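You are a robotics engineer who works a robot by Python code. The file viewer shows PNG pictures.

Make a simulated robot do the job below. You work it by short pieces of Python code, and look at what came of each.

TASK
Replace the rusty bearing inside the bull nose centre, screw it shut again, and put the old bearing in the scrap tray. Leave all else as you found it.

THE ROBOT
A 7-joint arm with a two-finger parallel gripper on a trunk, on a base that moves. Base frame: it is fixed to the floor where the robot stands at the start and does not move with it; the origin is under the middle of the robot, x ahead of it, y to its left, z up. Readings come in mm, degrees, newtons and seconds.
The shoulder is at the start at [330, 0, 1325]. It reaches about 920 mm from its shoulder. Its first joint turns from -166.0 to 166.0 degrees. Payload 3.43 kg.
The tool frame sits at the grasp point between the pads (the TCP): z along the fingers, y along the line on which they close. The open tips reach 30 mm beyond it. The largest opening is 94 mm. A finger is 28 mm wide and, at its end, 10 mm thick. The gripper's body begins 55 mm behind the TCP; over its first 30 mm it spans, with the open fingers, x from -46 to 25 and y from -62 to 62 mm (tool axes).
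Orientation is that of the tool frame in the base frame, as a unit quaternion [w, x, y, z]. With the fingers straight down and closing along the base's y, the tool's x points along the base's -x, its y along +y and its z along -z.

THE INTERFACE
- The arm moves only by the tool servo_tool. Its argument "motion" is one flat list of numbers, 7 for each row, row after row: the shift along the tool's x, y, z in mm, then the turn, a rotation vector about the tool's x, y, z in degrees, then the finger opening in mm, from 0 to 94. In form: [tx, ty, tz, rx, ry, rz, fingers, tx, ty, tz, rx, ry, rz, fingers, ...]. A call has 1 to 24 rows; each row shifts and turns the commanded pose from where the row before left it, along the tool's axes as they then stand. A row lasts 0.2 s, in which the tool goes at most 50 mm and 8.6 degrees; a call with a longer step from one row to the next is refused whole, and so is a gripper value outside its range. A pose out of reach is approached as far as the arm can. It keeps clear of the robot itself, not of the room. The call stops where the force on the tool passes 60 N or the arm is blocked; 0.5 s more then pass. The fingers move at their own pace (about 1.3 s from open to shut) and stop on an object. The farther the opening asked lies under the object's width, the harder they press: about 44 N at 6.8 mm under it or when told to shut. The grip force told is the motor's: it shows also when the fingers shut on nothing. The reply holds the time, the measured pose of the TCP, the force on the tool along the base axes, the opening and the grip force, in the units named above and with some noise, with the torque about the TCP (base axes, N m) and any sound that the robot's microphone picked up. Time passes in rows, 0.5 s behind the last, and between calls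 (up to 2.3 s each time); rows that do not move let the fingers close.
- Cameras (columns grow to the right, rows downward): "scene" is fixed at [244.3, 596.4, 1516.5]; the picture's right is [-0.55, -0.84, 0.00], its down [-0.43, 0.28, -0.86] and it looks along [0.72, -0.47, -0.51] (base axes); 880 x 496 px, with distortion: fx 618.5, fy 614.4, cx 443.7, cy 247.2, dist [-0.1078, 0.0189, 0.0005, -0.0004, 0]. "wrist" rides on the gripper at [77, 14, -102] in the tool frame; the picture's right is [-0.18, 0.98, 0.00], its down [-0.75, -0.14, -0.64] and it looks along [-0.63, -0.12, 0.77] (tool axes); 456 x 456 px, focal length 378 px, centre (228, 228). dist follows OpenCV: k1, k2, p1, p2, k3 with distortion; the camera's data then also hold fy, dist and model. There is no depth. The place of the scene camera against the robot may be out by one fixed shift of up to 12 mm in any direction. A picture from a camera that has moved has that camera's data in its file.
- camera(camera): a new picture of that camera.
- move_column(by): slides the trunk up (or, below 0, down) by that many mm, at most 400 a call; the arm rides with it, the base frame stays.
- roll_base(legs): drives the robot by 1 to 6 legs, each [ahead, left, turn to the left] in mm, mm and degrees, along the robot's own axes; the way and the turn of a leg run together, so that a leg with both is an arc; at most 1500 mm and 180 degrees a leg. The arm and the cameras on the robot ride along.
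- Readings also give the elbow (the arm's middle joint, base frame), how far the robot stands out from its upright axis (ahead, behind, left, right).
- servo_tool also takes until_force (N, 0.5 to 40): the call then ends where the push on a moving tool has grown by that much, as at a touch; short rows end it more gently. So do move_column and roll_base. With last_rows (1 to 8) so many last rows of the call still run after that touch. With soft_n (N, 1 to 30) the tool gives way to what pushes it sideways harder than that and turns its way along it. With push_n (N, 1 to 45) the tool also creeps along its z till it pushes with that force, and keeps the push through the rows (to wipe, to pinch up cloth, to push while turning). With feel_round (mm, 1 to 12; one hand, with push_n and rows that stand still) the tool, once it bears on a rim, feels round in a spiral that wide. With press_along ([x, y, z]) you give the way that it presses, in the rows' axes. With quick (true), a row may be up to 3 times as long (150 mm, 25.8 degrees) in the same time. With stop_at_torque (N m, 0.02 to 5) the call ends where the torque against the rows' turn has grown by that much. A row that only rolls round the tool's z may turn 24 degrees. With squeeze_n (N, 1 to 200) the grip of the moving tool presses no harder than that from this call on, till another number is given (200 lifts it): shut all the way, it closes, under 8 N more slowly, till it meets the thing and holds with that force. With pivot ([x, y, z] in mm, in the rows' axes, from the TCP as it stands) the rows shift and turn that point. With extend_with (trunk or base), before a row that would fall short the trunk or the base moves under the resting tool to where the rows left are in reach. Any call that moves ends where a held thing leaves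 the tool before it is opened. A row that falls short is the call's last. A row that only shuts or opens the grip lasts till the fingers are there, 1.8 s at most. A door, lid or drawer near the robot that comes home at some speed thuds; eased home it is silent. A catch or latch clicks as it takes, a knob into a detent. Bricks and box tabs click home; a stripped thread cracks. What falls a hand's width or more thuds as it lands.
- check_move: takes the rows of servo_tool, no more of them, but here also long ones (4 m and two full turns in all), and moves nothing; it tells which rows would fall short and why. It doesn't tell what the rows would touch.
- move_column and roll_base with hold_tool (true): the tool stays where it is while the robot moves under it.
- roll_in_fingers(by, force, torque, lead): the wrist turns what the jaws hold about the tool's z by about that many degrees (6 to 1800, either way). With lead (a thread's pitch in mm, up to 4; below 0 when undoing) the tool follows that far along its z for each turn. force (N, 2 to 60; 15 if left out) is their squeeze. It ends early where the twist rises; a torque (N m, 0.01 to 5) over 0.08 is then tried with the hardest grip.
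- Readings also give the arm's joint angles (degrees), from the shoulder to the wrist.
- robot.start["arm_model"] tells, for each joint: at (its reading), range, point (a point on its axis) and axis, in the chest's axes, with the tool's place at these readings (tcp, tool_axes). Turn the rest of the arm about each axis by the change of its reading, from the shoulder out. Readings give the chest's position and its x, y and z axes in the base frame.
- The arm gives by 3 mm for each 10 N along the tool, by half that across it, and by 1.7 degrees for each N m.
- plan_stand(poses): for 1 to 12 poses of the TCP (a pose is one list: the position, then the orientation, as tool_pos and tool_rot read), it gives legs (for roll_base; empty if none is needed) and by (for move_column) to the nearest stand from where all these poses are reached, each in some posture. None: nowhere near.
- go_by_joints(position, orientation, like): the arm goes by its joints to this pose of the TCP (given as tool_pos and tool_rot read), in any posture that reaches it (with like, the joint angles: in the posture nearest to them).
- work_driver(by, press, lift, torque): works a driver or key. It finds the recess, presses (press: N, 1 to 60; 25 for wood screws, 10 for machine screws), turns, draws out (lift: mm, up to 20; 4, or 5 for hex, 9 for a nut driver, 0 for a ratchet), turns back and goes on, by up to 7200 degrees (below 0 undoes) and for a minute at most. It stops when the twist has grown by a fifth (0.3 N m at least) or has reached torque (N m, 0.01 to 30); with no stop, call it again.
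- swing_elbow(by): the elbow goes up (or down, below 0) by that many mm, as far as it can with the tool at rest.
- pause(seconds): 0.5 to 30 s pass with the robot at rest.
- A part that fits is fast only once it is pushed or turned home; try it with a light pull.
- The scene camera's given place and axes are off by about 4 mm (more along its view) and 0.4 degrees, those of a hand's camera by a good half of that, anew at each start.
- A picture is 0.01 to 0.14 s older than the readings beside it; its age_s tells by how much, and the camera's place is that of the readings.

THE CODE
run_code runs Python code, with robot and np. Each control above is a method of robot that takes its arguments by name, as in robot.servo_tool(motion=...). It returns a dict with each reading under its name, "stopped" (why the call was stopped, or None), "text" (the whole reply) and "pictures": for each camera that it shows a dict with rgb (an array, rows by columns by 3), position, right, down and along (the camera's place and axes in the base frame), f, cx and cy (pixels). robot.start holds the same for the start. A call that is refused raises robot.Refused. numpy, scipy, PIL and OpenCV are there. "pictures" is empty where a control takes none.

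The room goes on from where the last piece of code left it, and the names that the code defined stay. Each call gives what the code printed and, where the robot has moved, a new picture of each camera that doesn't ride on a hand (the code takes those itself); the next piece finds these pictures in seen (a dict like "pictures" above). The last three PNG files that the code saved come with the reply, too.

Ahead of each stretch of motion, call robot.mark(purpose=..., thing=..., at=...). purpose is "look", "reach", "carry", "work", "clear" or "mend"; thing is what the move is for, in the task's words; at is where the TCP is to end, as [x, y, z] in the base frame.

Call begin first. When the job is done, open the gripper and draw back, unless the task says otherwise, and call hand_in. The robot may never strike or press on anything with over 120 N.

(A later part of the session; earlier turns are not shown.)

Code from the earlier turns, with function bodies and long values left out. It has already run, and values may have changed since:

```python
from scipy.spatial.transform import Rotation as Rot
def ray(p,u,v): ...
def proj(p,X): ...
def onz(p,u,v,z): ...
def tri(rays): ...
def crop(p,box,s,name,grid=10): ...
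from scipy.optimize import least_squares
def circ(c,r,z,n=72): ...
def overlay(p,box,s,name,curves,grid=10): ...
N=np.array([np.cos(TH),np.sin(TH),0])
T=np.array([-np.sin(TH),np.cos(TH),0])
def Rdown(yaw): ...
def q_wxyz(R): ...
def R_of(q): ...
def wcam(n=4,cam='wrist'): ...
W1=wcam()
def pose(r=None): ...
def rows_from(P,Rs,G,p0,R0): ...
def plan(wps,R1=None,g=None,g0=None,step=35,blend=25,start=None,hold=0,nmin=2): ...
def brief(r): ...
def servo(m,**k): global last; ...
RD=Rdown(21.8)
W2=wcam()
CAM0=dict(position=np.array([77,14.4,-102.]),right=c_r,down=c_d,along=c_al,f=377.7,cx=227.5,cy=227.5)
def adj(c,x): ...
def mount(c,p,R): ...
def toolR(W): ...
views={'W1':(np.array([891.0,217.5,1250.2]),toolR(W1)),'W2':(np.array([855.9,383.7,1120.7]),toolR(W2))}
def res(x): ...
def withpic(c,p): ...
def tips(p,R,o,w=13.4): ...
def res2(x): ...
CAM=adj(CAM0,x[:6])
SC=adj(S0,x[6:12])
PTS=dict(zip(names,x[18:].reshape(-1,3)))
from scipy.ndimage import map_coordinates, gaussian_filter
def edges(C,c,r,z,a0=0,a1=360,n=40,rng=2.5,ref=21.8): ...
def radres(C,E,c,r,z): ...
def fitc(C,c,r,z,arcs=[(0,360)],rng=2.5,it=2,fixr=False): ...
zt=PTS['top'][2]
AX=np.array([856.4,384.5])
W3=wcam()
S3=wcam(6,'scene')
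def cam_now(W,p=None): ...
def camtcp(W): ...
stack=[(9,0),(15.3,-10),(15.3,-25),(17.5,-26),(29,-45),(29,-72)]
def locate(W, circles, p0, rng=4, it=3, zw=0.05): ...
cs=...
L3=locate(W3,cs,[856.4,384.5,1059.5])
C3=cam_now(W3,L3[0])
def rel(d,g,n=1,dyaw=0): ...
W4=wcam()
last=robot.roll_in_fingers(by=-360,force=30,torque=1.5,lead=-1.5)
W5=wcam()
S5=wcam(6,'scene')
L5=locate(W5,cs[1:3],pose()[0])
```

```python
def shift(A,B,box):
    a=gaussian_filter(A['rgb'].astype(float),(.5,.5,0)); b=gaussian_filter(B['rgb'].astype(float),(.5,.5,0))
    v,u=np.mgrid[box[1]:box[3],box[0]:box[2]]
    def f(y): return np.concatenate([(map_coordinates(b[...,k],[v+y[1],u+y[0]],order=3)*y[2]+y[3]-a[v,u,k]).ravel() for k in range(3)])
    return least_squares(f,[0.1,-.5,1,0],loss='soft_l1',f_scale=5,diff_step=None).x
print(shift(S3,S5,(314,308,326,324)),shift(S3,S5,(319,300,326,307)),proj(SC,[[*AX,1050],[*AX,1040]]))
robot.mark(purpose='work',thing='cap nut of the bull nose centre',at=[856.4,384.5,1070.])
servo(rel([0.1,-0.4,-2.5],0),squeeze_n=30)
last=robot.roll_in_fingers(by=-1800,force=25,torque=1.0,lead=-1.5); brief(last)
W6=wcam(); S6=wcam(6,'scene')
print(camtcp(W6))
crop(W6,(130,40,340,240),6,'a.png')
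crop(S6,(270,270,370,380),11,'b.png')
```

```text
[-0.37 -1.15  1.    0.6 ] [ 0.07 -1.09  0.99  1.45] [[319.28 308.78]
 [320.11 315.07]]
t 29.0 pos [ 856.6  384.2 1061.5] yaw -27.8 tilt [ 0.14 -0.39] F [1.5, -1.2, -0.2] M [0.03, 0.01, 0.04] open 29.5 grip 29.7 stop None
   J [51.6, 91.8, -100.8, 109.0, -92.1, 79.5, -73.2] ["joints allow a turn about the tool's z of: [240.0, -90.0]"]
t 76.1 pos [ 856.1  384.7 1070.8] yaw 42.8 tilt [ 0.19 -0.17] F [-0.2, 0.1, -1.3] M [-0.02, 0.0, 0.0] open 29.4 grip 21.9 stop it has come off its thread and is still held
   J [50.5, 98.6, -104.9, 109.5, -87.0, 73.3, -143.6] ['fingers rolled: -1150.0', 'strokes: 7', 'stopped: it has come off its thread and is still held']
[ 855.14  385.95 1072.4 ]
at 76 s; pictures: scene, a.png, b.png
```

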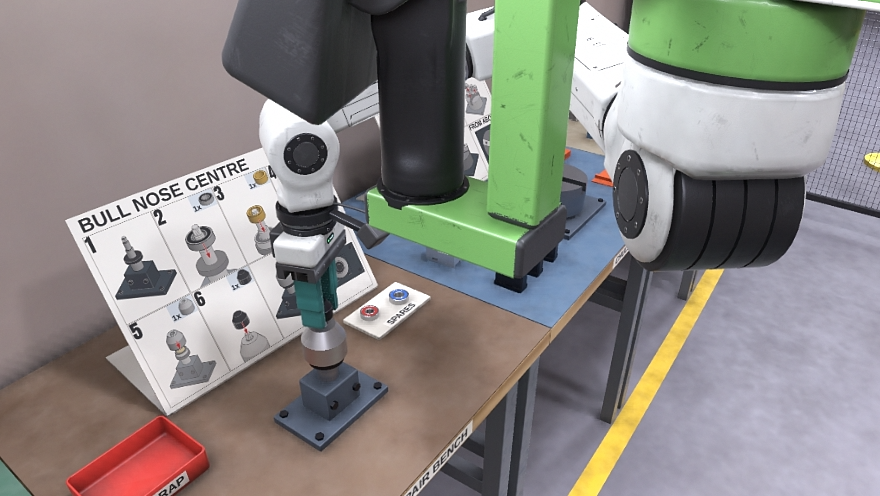

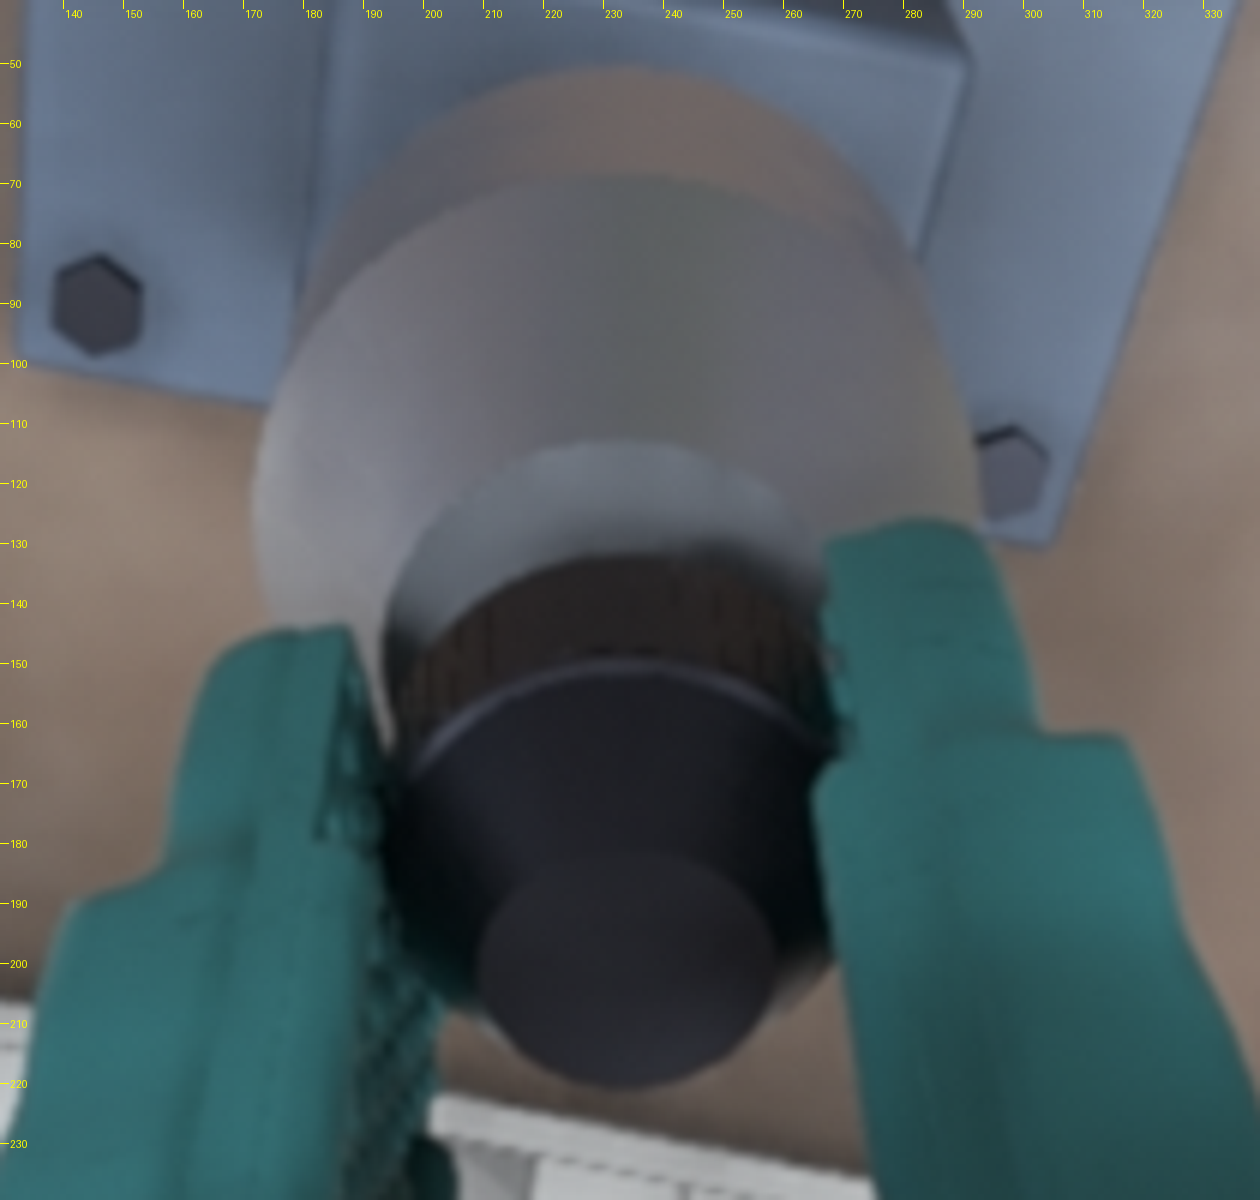

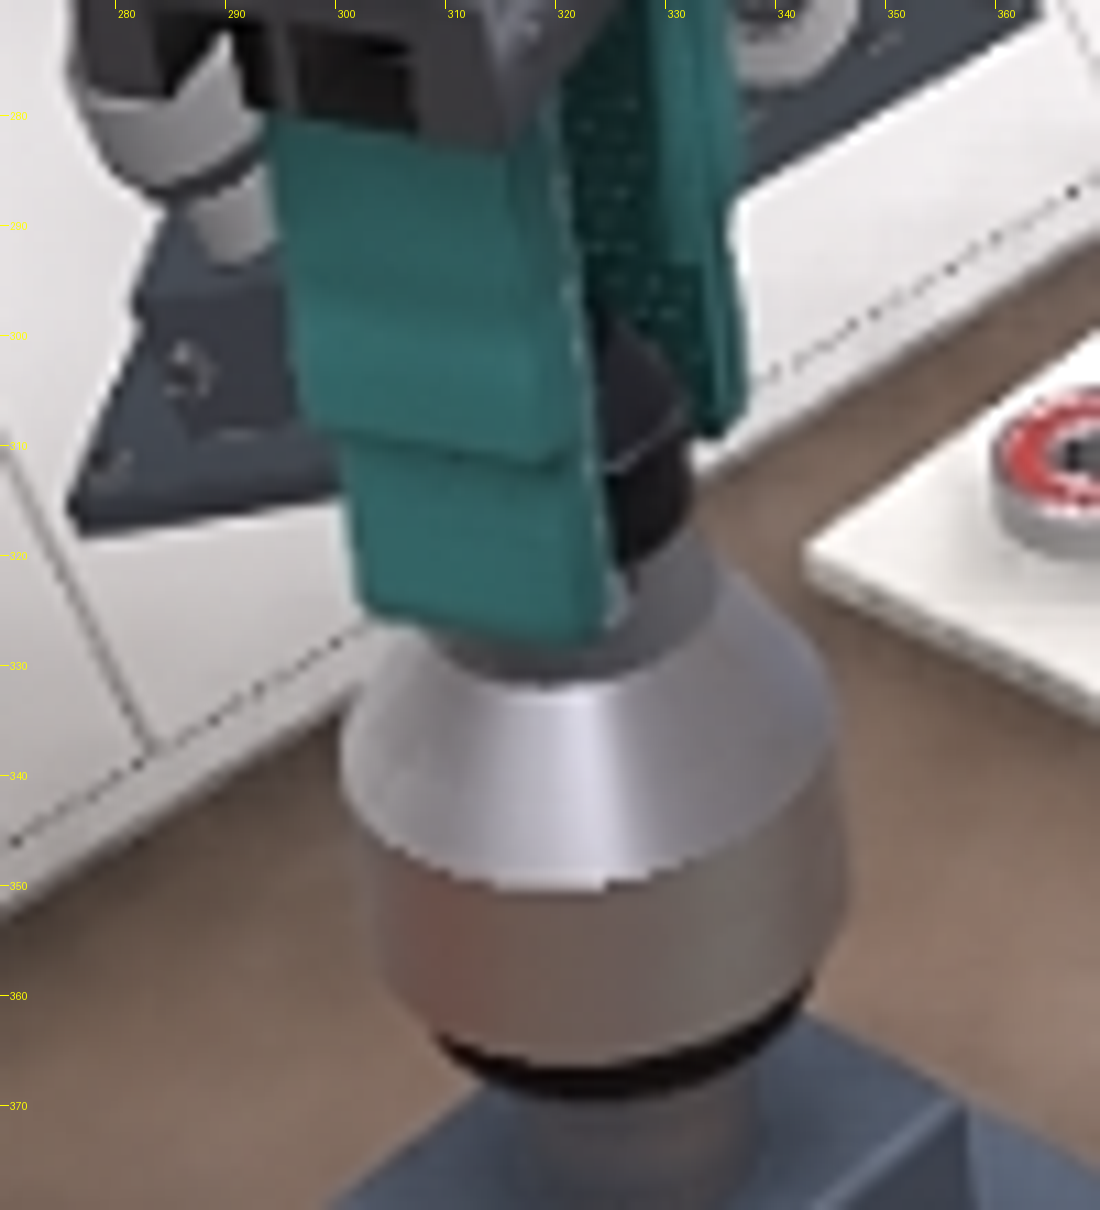

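```python
L6=locate(W6,cs[1:3],[856,385,1071.5]); print(L6)
print('nut in hand',locate(W6,[(np.zeros(2),9.02,0,[(-90,90)]),(np.zeros(2),15.3,-25,[(120,240)])],[0,0,6.5]))
def NT(n,t,z): return n*N+t*T+np.array([0,0,z])
PN=NT(870,-200,0)[:2]; print(PN)
robot.mark(purpose='carry',thing='cap nut of the bull nose centre',at=[float(PN[0]),float(PN[1]),914.])
p0=pose()[0]
servo(plan([[p0[0],p0[1],1105],NT(905,-70,1095),[*PN,990],[*PN,924]],RD,0,step=32,blend=40),squeeze_n=30)
servo(rel([0,0,-18],0,9),until_force=3)
W7=wcam(); S7=wcam(6,'scene'); print(camtcp(W7))
crop(W7,(100,40,370,280),4,'a.png'); crop(S7,(280,295,360,395),12,'b.png')
```

```text
(array([ 855.37,  383.96, 1069.81]), [-0.04, 0.05], 0.08445579671615207)
nut in hand (array([-1.02, -0.81,  7.43]), [-0.0, -0.02], 0.048310668308857885)
[882.06 137.39]
t 79.5 pos [881.8 136.2 926. ] yaw 22.1 tilt [-0.18 -0.27] F [0.7, 0.2, -1.5] M [0.01, -0.02, 0.02] open 29.4 grip 26.2 stop None
   J [81.0, 87.7, -119.4, 101.3, -98.9, 62.0, -157.3] ["joints allow a turn about the tool's z of: [360.0, -10.0]"]
t 81.9 pos [882.9 137.1 910.3] yaw 22.1 tilt [-0.18 -0.27] F [-0.1, -0.1, -0.6] M [0.0, 0.05, -0.02] open 29.4 grip 26.3 stop stopped in row 9: the force on the tool changed by as much as was asked; the commanded pose now lies on the row's line, as far along as the tool got
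   J [80.3, 86.2, -120.5, 99.7, -99.9, 61.0, -157.5] ["joints allow a turn about the tool's z of: [360.0, -10.0]", "stopped in row 9: the force on the tool changed by as much as was asked; the commanded pose now lies on the row's line, as far along as the tool got"]
[882.59 137.88 909.78]
at 82 s; pictures: scene, a.png, b.png
```

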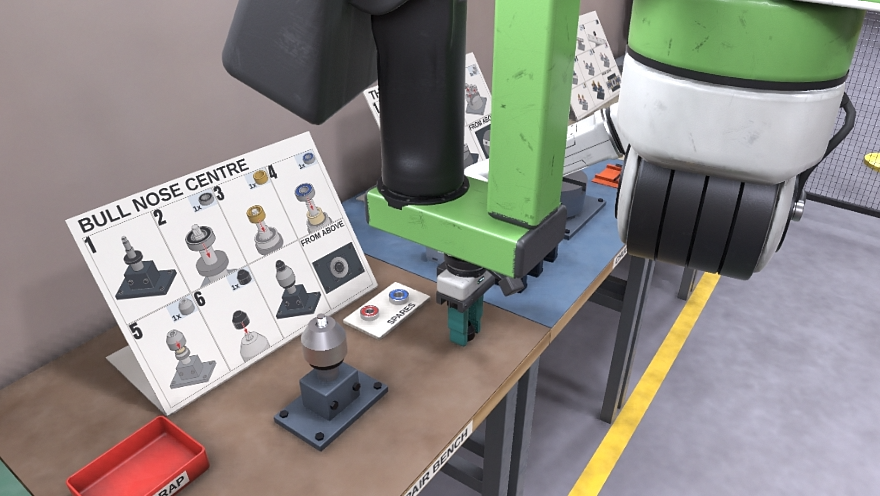

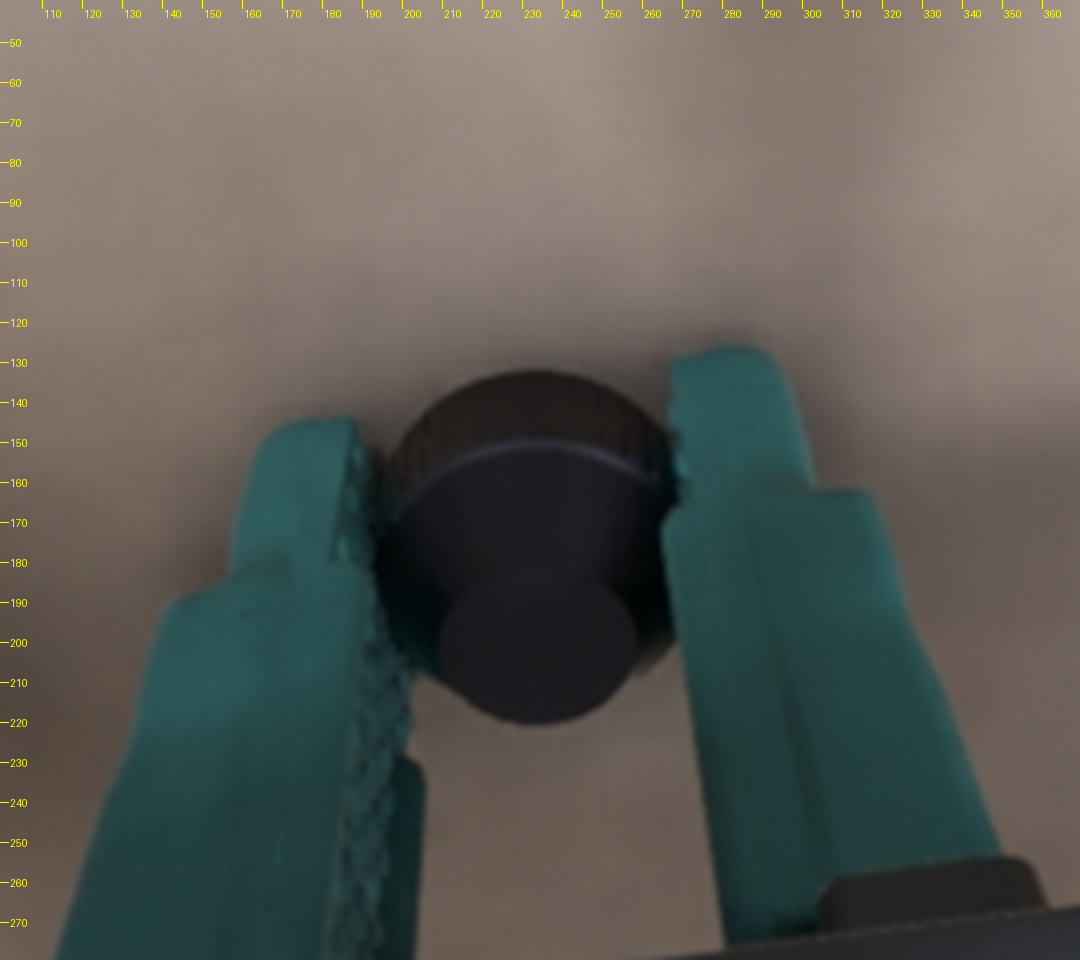

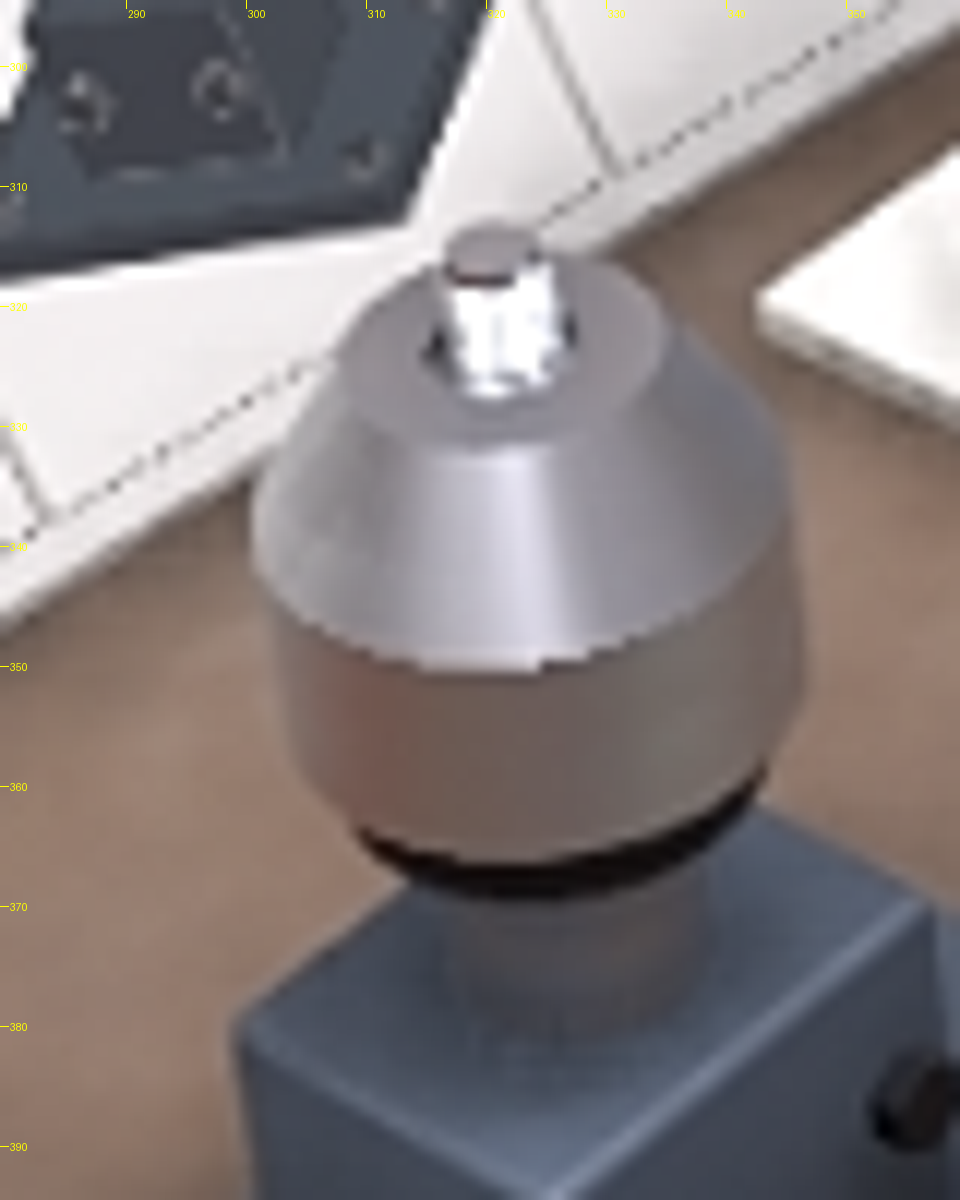

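```python
PNUT=np.array([882.5,137.4,910.1])
robot.mark(purpose='clear',thing='cap nut of the bull nose centre',at=[882.5,137.4,960.])
servo(rel([0,0,0],46))
W7b=wcam()
robot.mark(purpose='reach',thing='cone of the bull nose centre',at=[856.2,384.7,1015.])
servo(plan([[*PNUT[:2],975],NT(910,-60,1095),[856.2,384.7,1095],[856.2,384.7,1070]],RD,76,step=32,blend=35,start=(PNUT,pose()[1])))
W8=wcam(); S8=wcam(6,'scene')
cone=[(AX,17.5,zt-26,[(30,330)]),(AX,29.15,zt-45,[(80,150),(210,280)])]
L8=locate(W8,cone,[856.2,384.7,1070]); print(L8,camtcp(W8))
overlay(cam_now(W8,L8[0]),(130,40,340,240),6,'a.png',[circ(AX,r,zt+z) for r,z in stack[3:]]+[circ(AX,5,1038)])
crop(S8,(420,300,500,370),10,'b.png')
```

```text
t 82.7 pos [882.3 136.7 909.8] yaw 22.1 tilt [-0.18 -0.27] F [0.5, 0.3, 0.8] M [0.05, -0.03, 0.0] open 45.8 grip 0.0 stop None
   J [80.3, 86.2, -120.5, 99.8, -100.0, 61.0, -157.4] ['mean force: [0.1, 0.15, -0.25]', "joints allow a turn about the tool's z of: [360.0, -10.0]"]
t 85.9 pos [ 857.   385.4 1071. ] yaw 21.8 tilt [0.32 0.18] F [-0.2, -1.2, 0.2] M [-0.01, -0.03, -0.03] open 75.7 grip 0.1 stop None
   J [50.5, 99.1, -105.5, 109.3, -86.5, 72.3, -123.0] ["joints allow a turn about the tool's z of: [300.0, -40.0]"]
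(array([ 856.78,  384.35, 1069.97]), [0.04, -0.13], 0.04573879274449766) [ 855.76  385.98 1071.49]
at 86 s; pictures: scene, a.png, b.png
```

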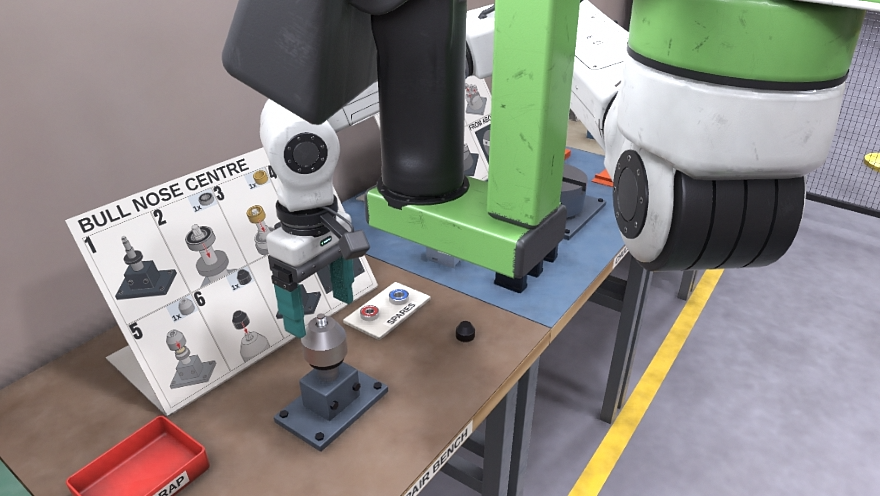

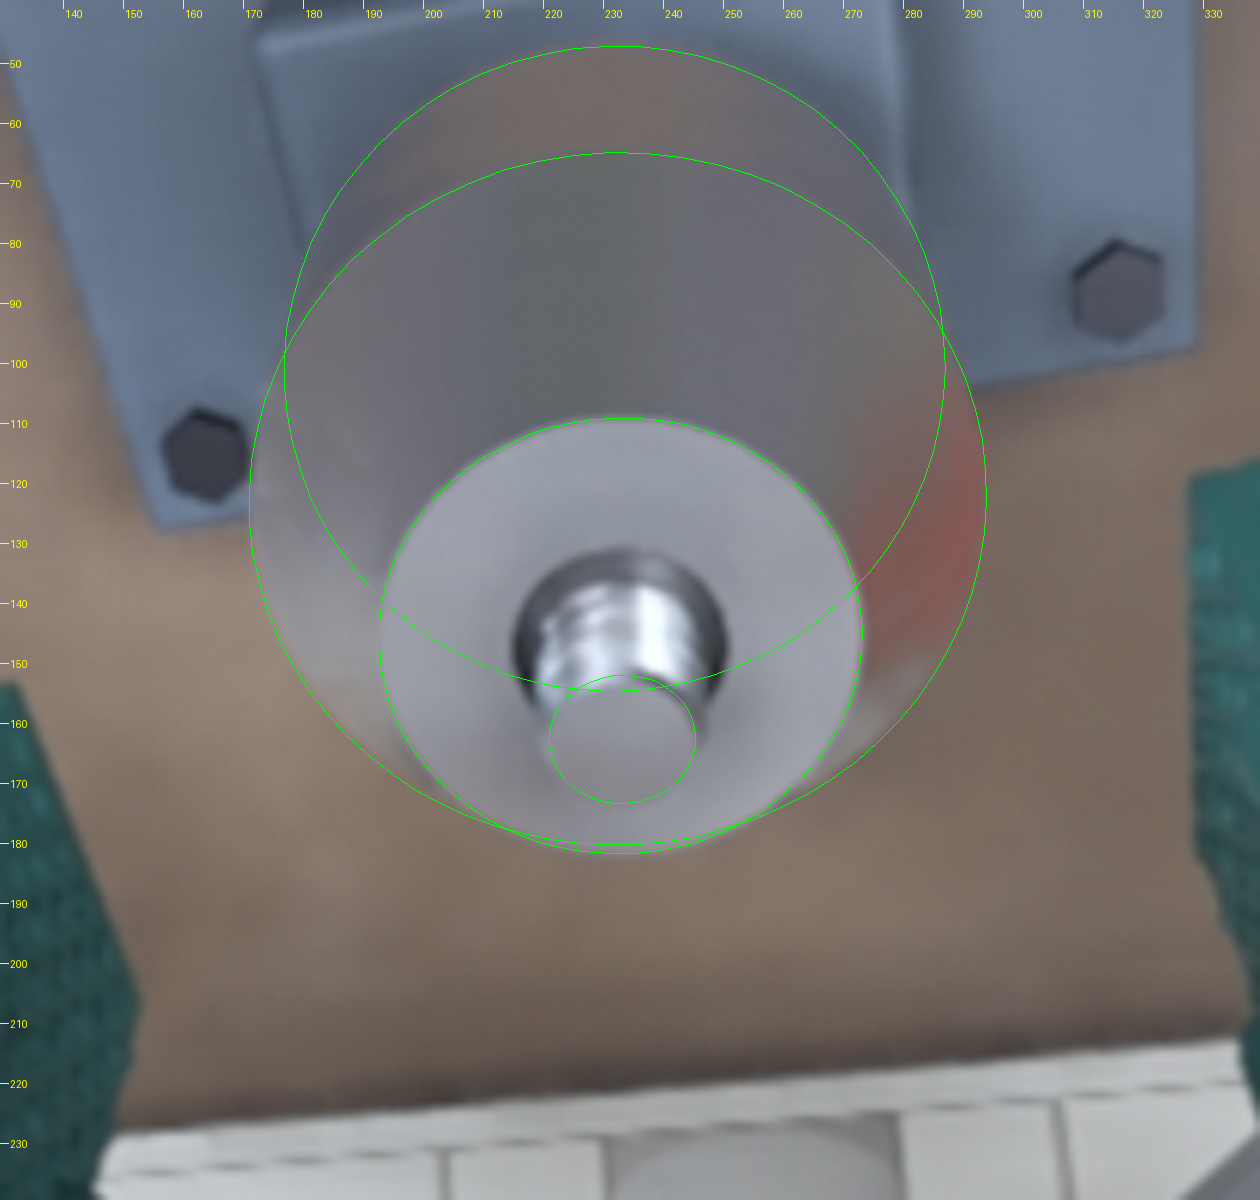

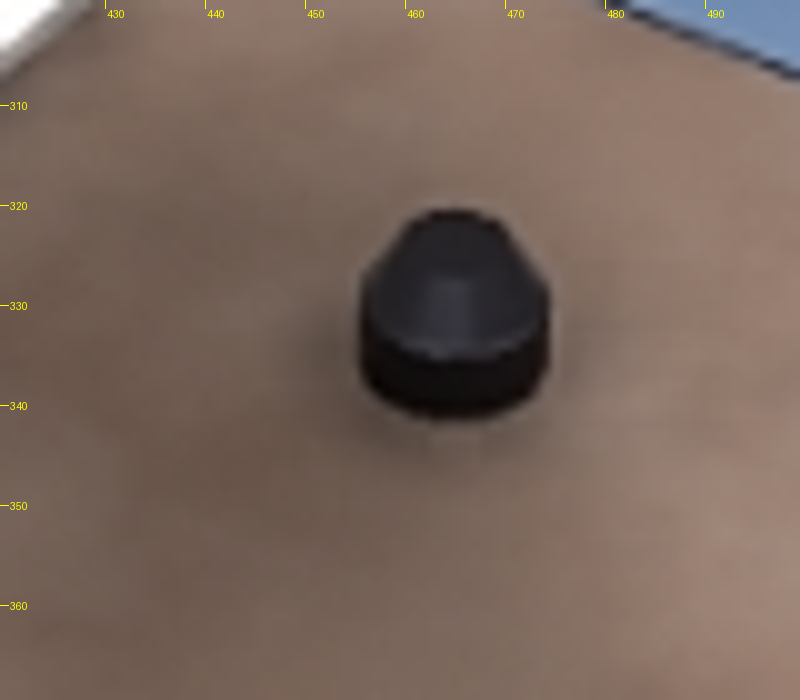

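```python
def tilt(W): return np.degrees(toolR(W).apply([0,0,1])[:2])
print([tilt(W) for W in (W1,W2,W3,W4,W5,W6,W7,W8)])
servo(plan([[856.4,384.5,1015]],None,72,start=(L8[0],toolR(W8))))
W9=wcam(); L9=locate(W9,cone[:1]+[(AX,29.1,zt-45,[(120,240)])],[856.4,384.5,1015]); print(L9,camtcp(W9))
d=np.r_[AX-L9[0][:2],0]; print(d)
servo(rel(d if np.linalg.norm(d)<1.5 else [0,0,0],0),squeeze_n=35)
W10=wcam(); L10=locate(W10,cone[:1]+[(AX,29.1,zt-45,[(120,240)])],[856.4,384.5,1015]); print(L10,camtcp(W10),tilt(W10))
overlay(cam_now(W10,L10[0]),(100,60,370,310),4,'a.png',[circ(AX,r,zt+z) for r,z in stack[3:]]+[circ(AX,5,1038)])
```

```text
[array([-0.09,  0.02]), array([ 0.01, -0.07]), array([-0.13, -0.1 ]), array([-0.08, -0.11]), array([ 0.18, -0.36]), array([ 0.2 , -0.19]), array([-0.07, -0.07]), array([0.21, 0.06])]
t 87.0 pos [ 855.7  385.3 1016.1] yaw 21.7 tilt [0.23 0.04] F [-0.8, 0.5, -0.9] M [-0.01, 0.0, -0.02] open 71.8 grip 0.0 stop None
   J [48.8, 94.4, -110.6, 107.4, -92.2, 68.9, -121.9] ["joints allow a turn about the tool's z of: [290.0, -50.0]"]
(array([ 856.01,  385.17, 1013.8 ]), [-0.06, 0.06], 0.09429406242687577) [ 856.17  386.   1016.82]
[ 0.39 -0.67  0.  ]
t 88.2 pos [ 856.2  384.9 1014.9] yaw 21.8 tilt [0.23 0.04] F [-0.3, 0.0, 1.6] M [0.02, 0.0, -0.01] open 57.3 grip 35.1 stop None
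   J [49.0, 94.4, -110.6, 107.3, -92.0, 68.9, -122.2] ["joints allow a turn about the tool's z of: [290.0, -50.0]"]
(array([ 856.44,  384.46, 1014.  ]), [-0.07, 0.1], 0.10465256957176372) [ 855.86  384.88 1017.16] [0.1  0.07]
at 88 s; pictures: scene, a.png
```

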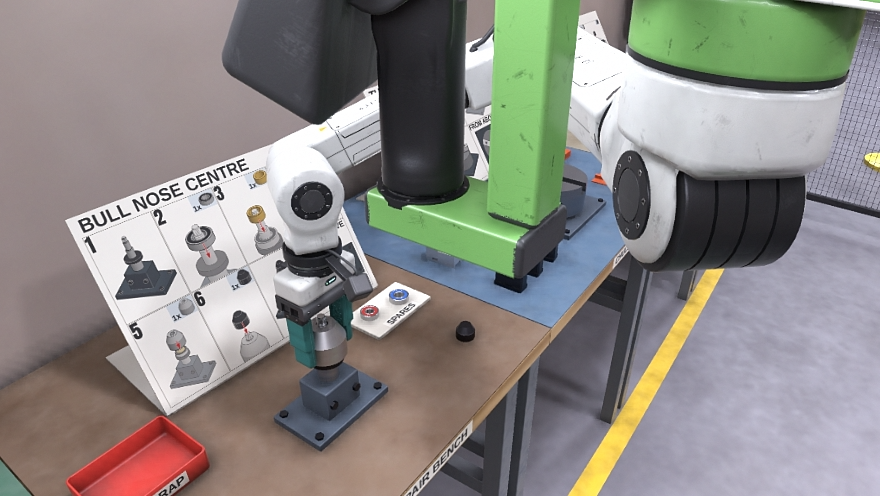

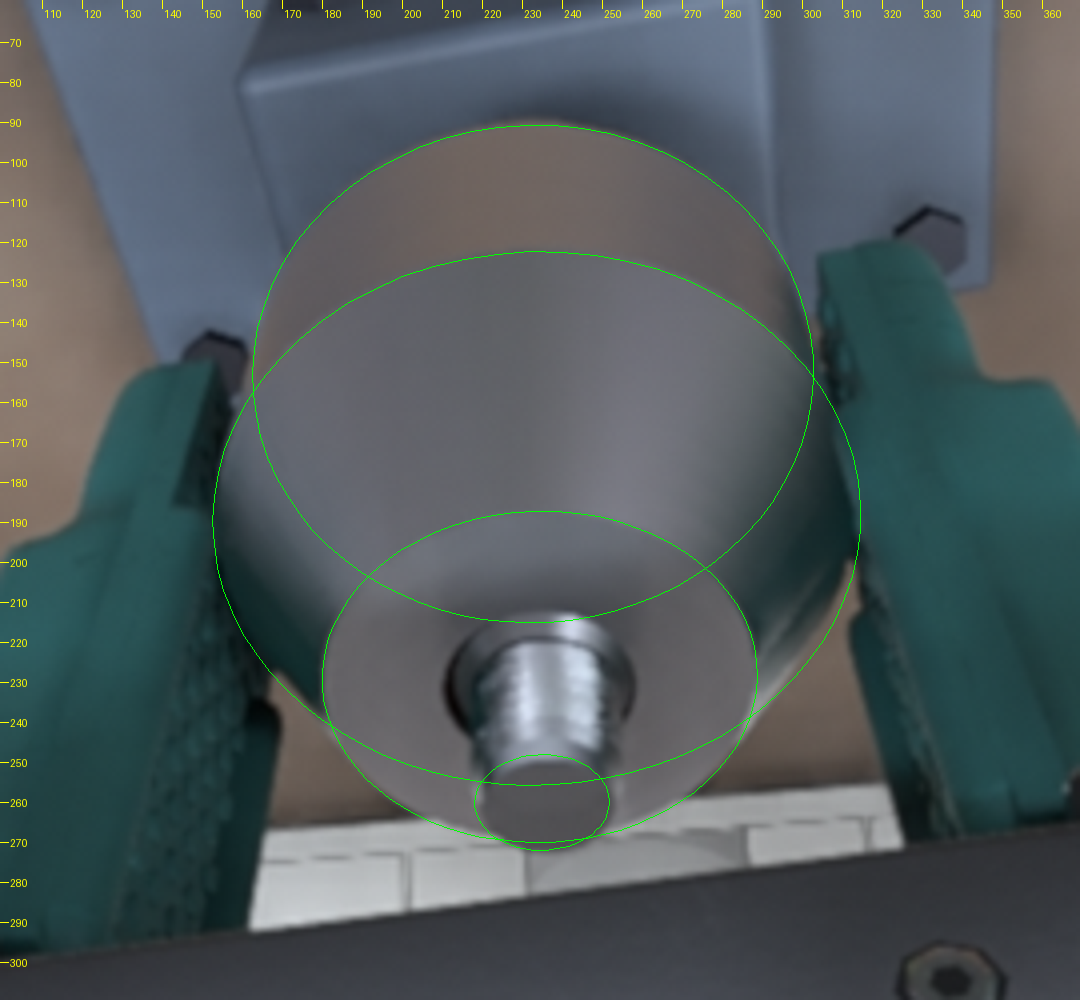

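```python
PC=NT(880,-105,0)[:2]
robot.mark(purpose='carry',thing='cone of the bull nose centre',at=[float(PC[0]),float(PC[1]),914.])
servo(rel([0,0,8],0,3)+rel([0,0,64],0,8),until_force=25)
W11=wcam(); S11=wcam(6,'scene'); print(camtcp(W11),tilt(W11))
crop(W11,(0,0,456,310),3,'a.png',50); crop(S11,(280,280,360,390),11,'b.png')
```

```text
t 91.7 pos [ 856.6  383.4 1088.2] yaw 21.7 tilt [0.23 0.04] F [-0.5, 0.0, -4.2] M [0.0, 0.01, 0.03] open 57.3 grip 35.0 stop None
   J [51.1, 100.7, -104.1, 109.8, -84.6, 73.1, -123.5] ["joints allow a turn about the tool's z of: [300.0, -40.0]"]
[ 856.58  384.21 1087.48] [0.11 0.12]
at 92 s; pictures: scene, a.png, b.png
```

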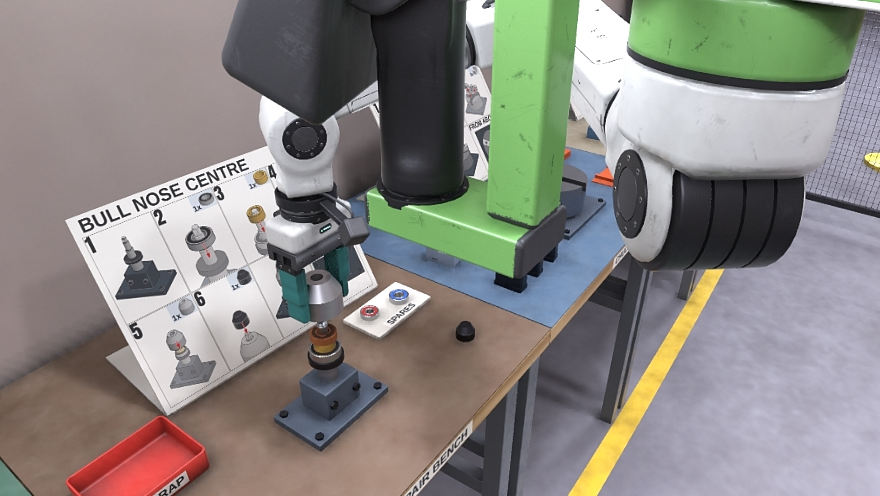

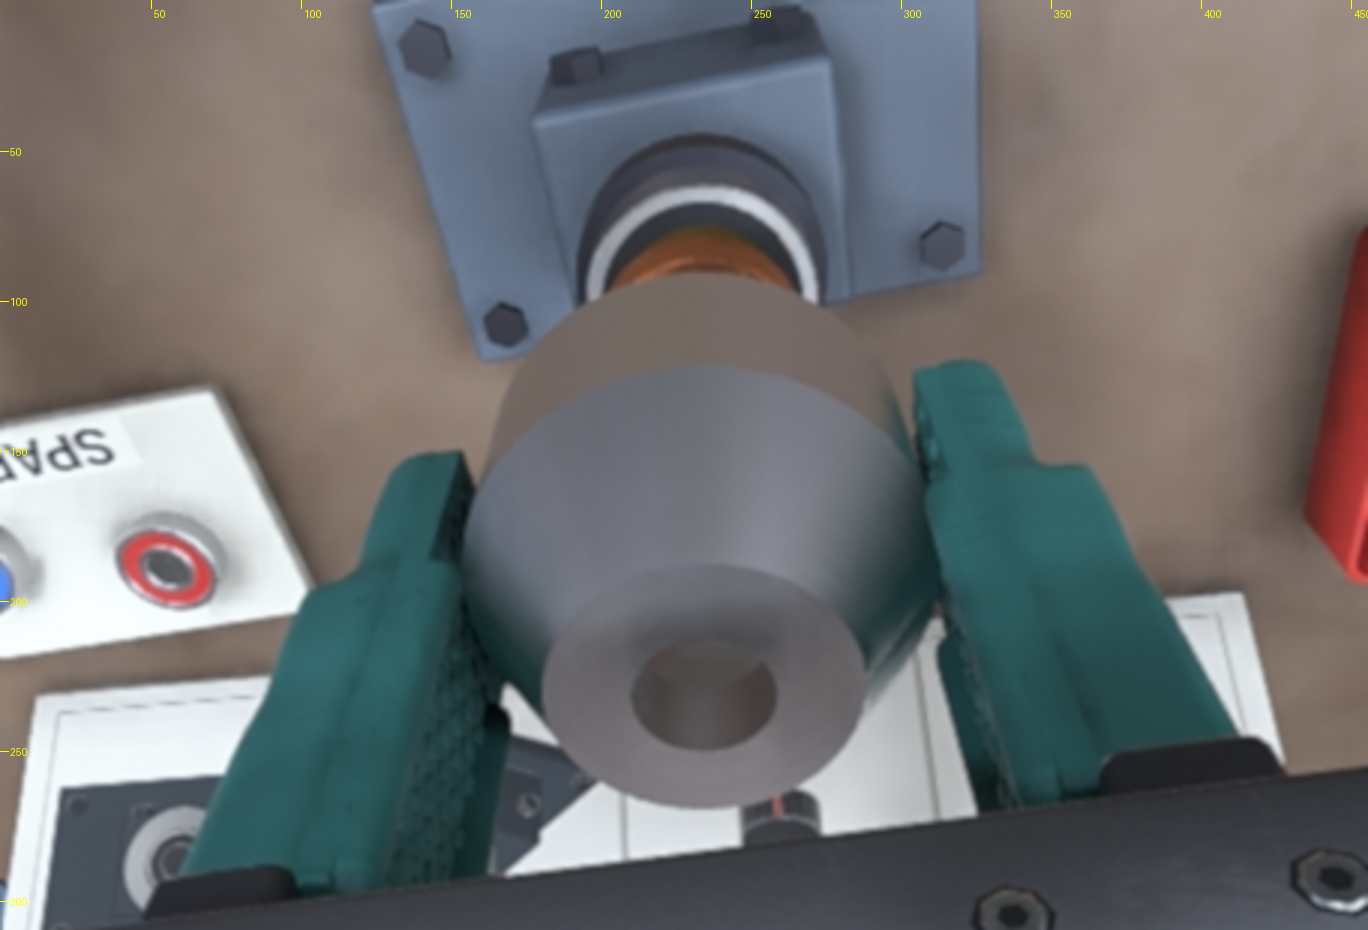

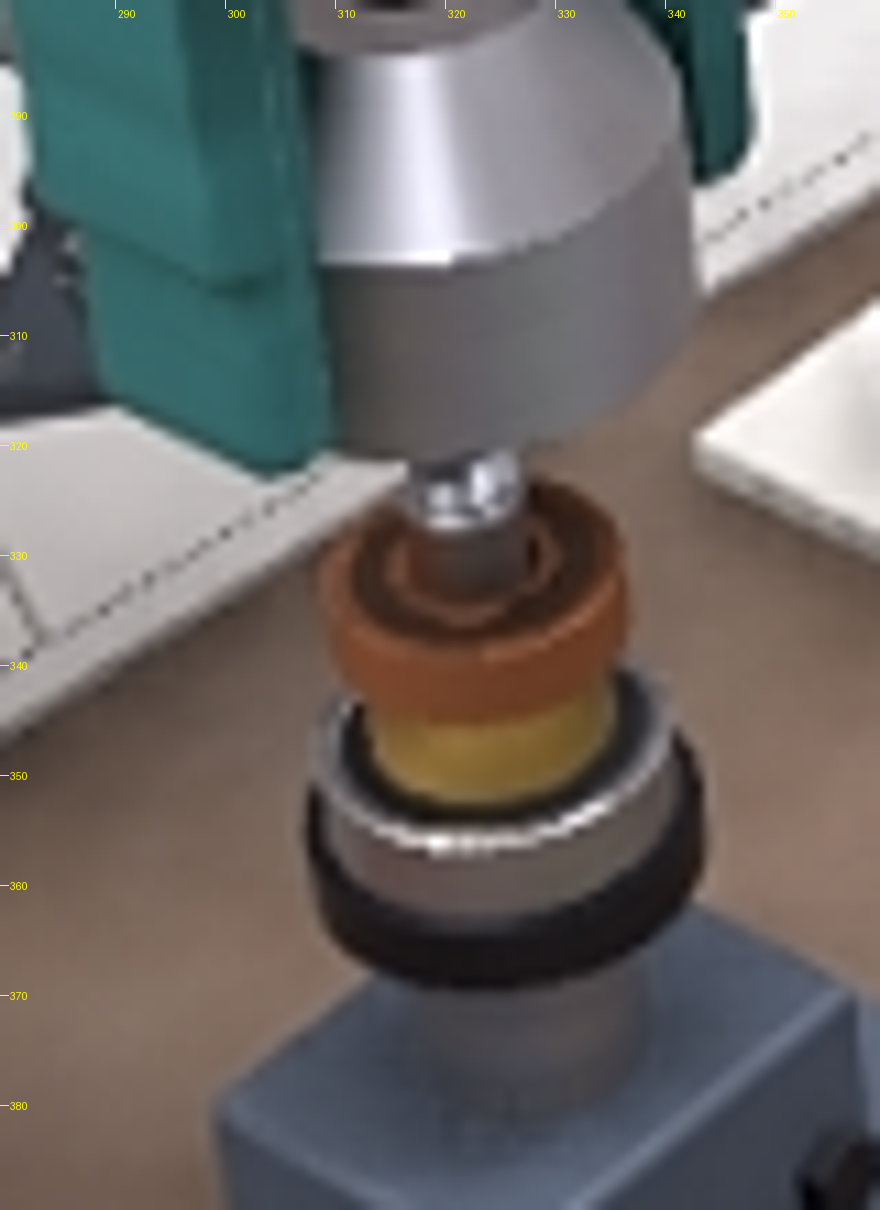

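```python
servo(plan([NT(885,-95,1090),[*PC,1000],[*PC,921]],RD,0,step=30,blend=45,start=(np.array([856.4,384.5,1087]),toolR(W11))))
servo(rel([0,0,-14],0,7),until_force=4)
W12=wcam(); S12=wcam(8,'scene'); print(camtcp(W12),tilt(W12),PC)
crop(W12,(100,60,370,310),4,'a.png')
for uv in [(322.3,331),(324,346.5)]: print(tri([ray(SC,*uv),(np.r_[AX,0],np.array([0,0,1.]))]))
overlay(withpic(SC,S12),(290,305,355,380),15,'b.png',[circ(AX,r,z) for r,z in [(5,1038),(17.5,1014),(17.5,1003),(14,991),(21,991),(21,979)]])
crop(S12,(290,280,430,380),9,'c.png')
```

```text
t 94.5 pos [855.4 228.5 920.3] yaw 21.7 tilt [0.11 0.02] F [-0.1, -0.1, -4.7] M [0.02, -0.01, -0.01] open 57.3 grip 35.6 stop None
   J [70.7, 86.8, -120.1, 107.6, -103.5, 62.4, -138.9] ["joints allow a turn about the tool's z of: [340.0, -30.0]"]
t 96.1 pos [855.2 228.7 915.1] yaw 21.7 tilt [0.23 0.04] F [-0.1, 1.2, -4.8] M [0.02, -0.02, 0.0] open 57.3 grip 35.3 stop stopped in row 6: the force on the tool changed by as much as was asked; the commanded pose now lies on the row's line, as far along as the tool got
   J [70.4, 86.3, -120.6, 107.0, -103.8, 62.0, -139.1] ["joints allow a turn about the tool's z of: [350.0, -30.0]", "stopped in row 6: the force on the tool changed by as much as was asked; the commanded pose now lies on the row's line, as far along as the tool got"]
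[856.42 230.56 914.13] [0.08 0.08] [856.06 229.31]
(array([ 856.39,  384.47, 1013.98]), [np.float64(0.030815667544508922), np.float64(0.03081566754445695)])
(array([856.47, 384.71, 987.88]), [np.float64(0.22400642056008202), np.float64(0.22400642055991984)])
at 96 s; pictures: scene, a.png, b.png, c.png
```

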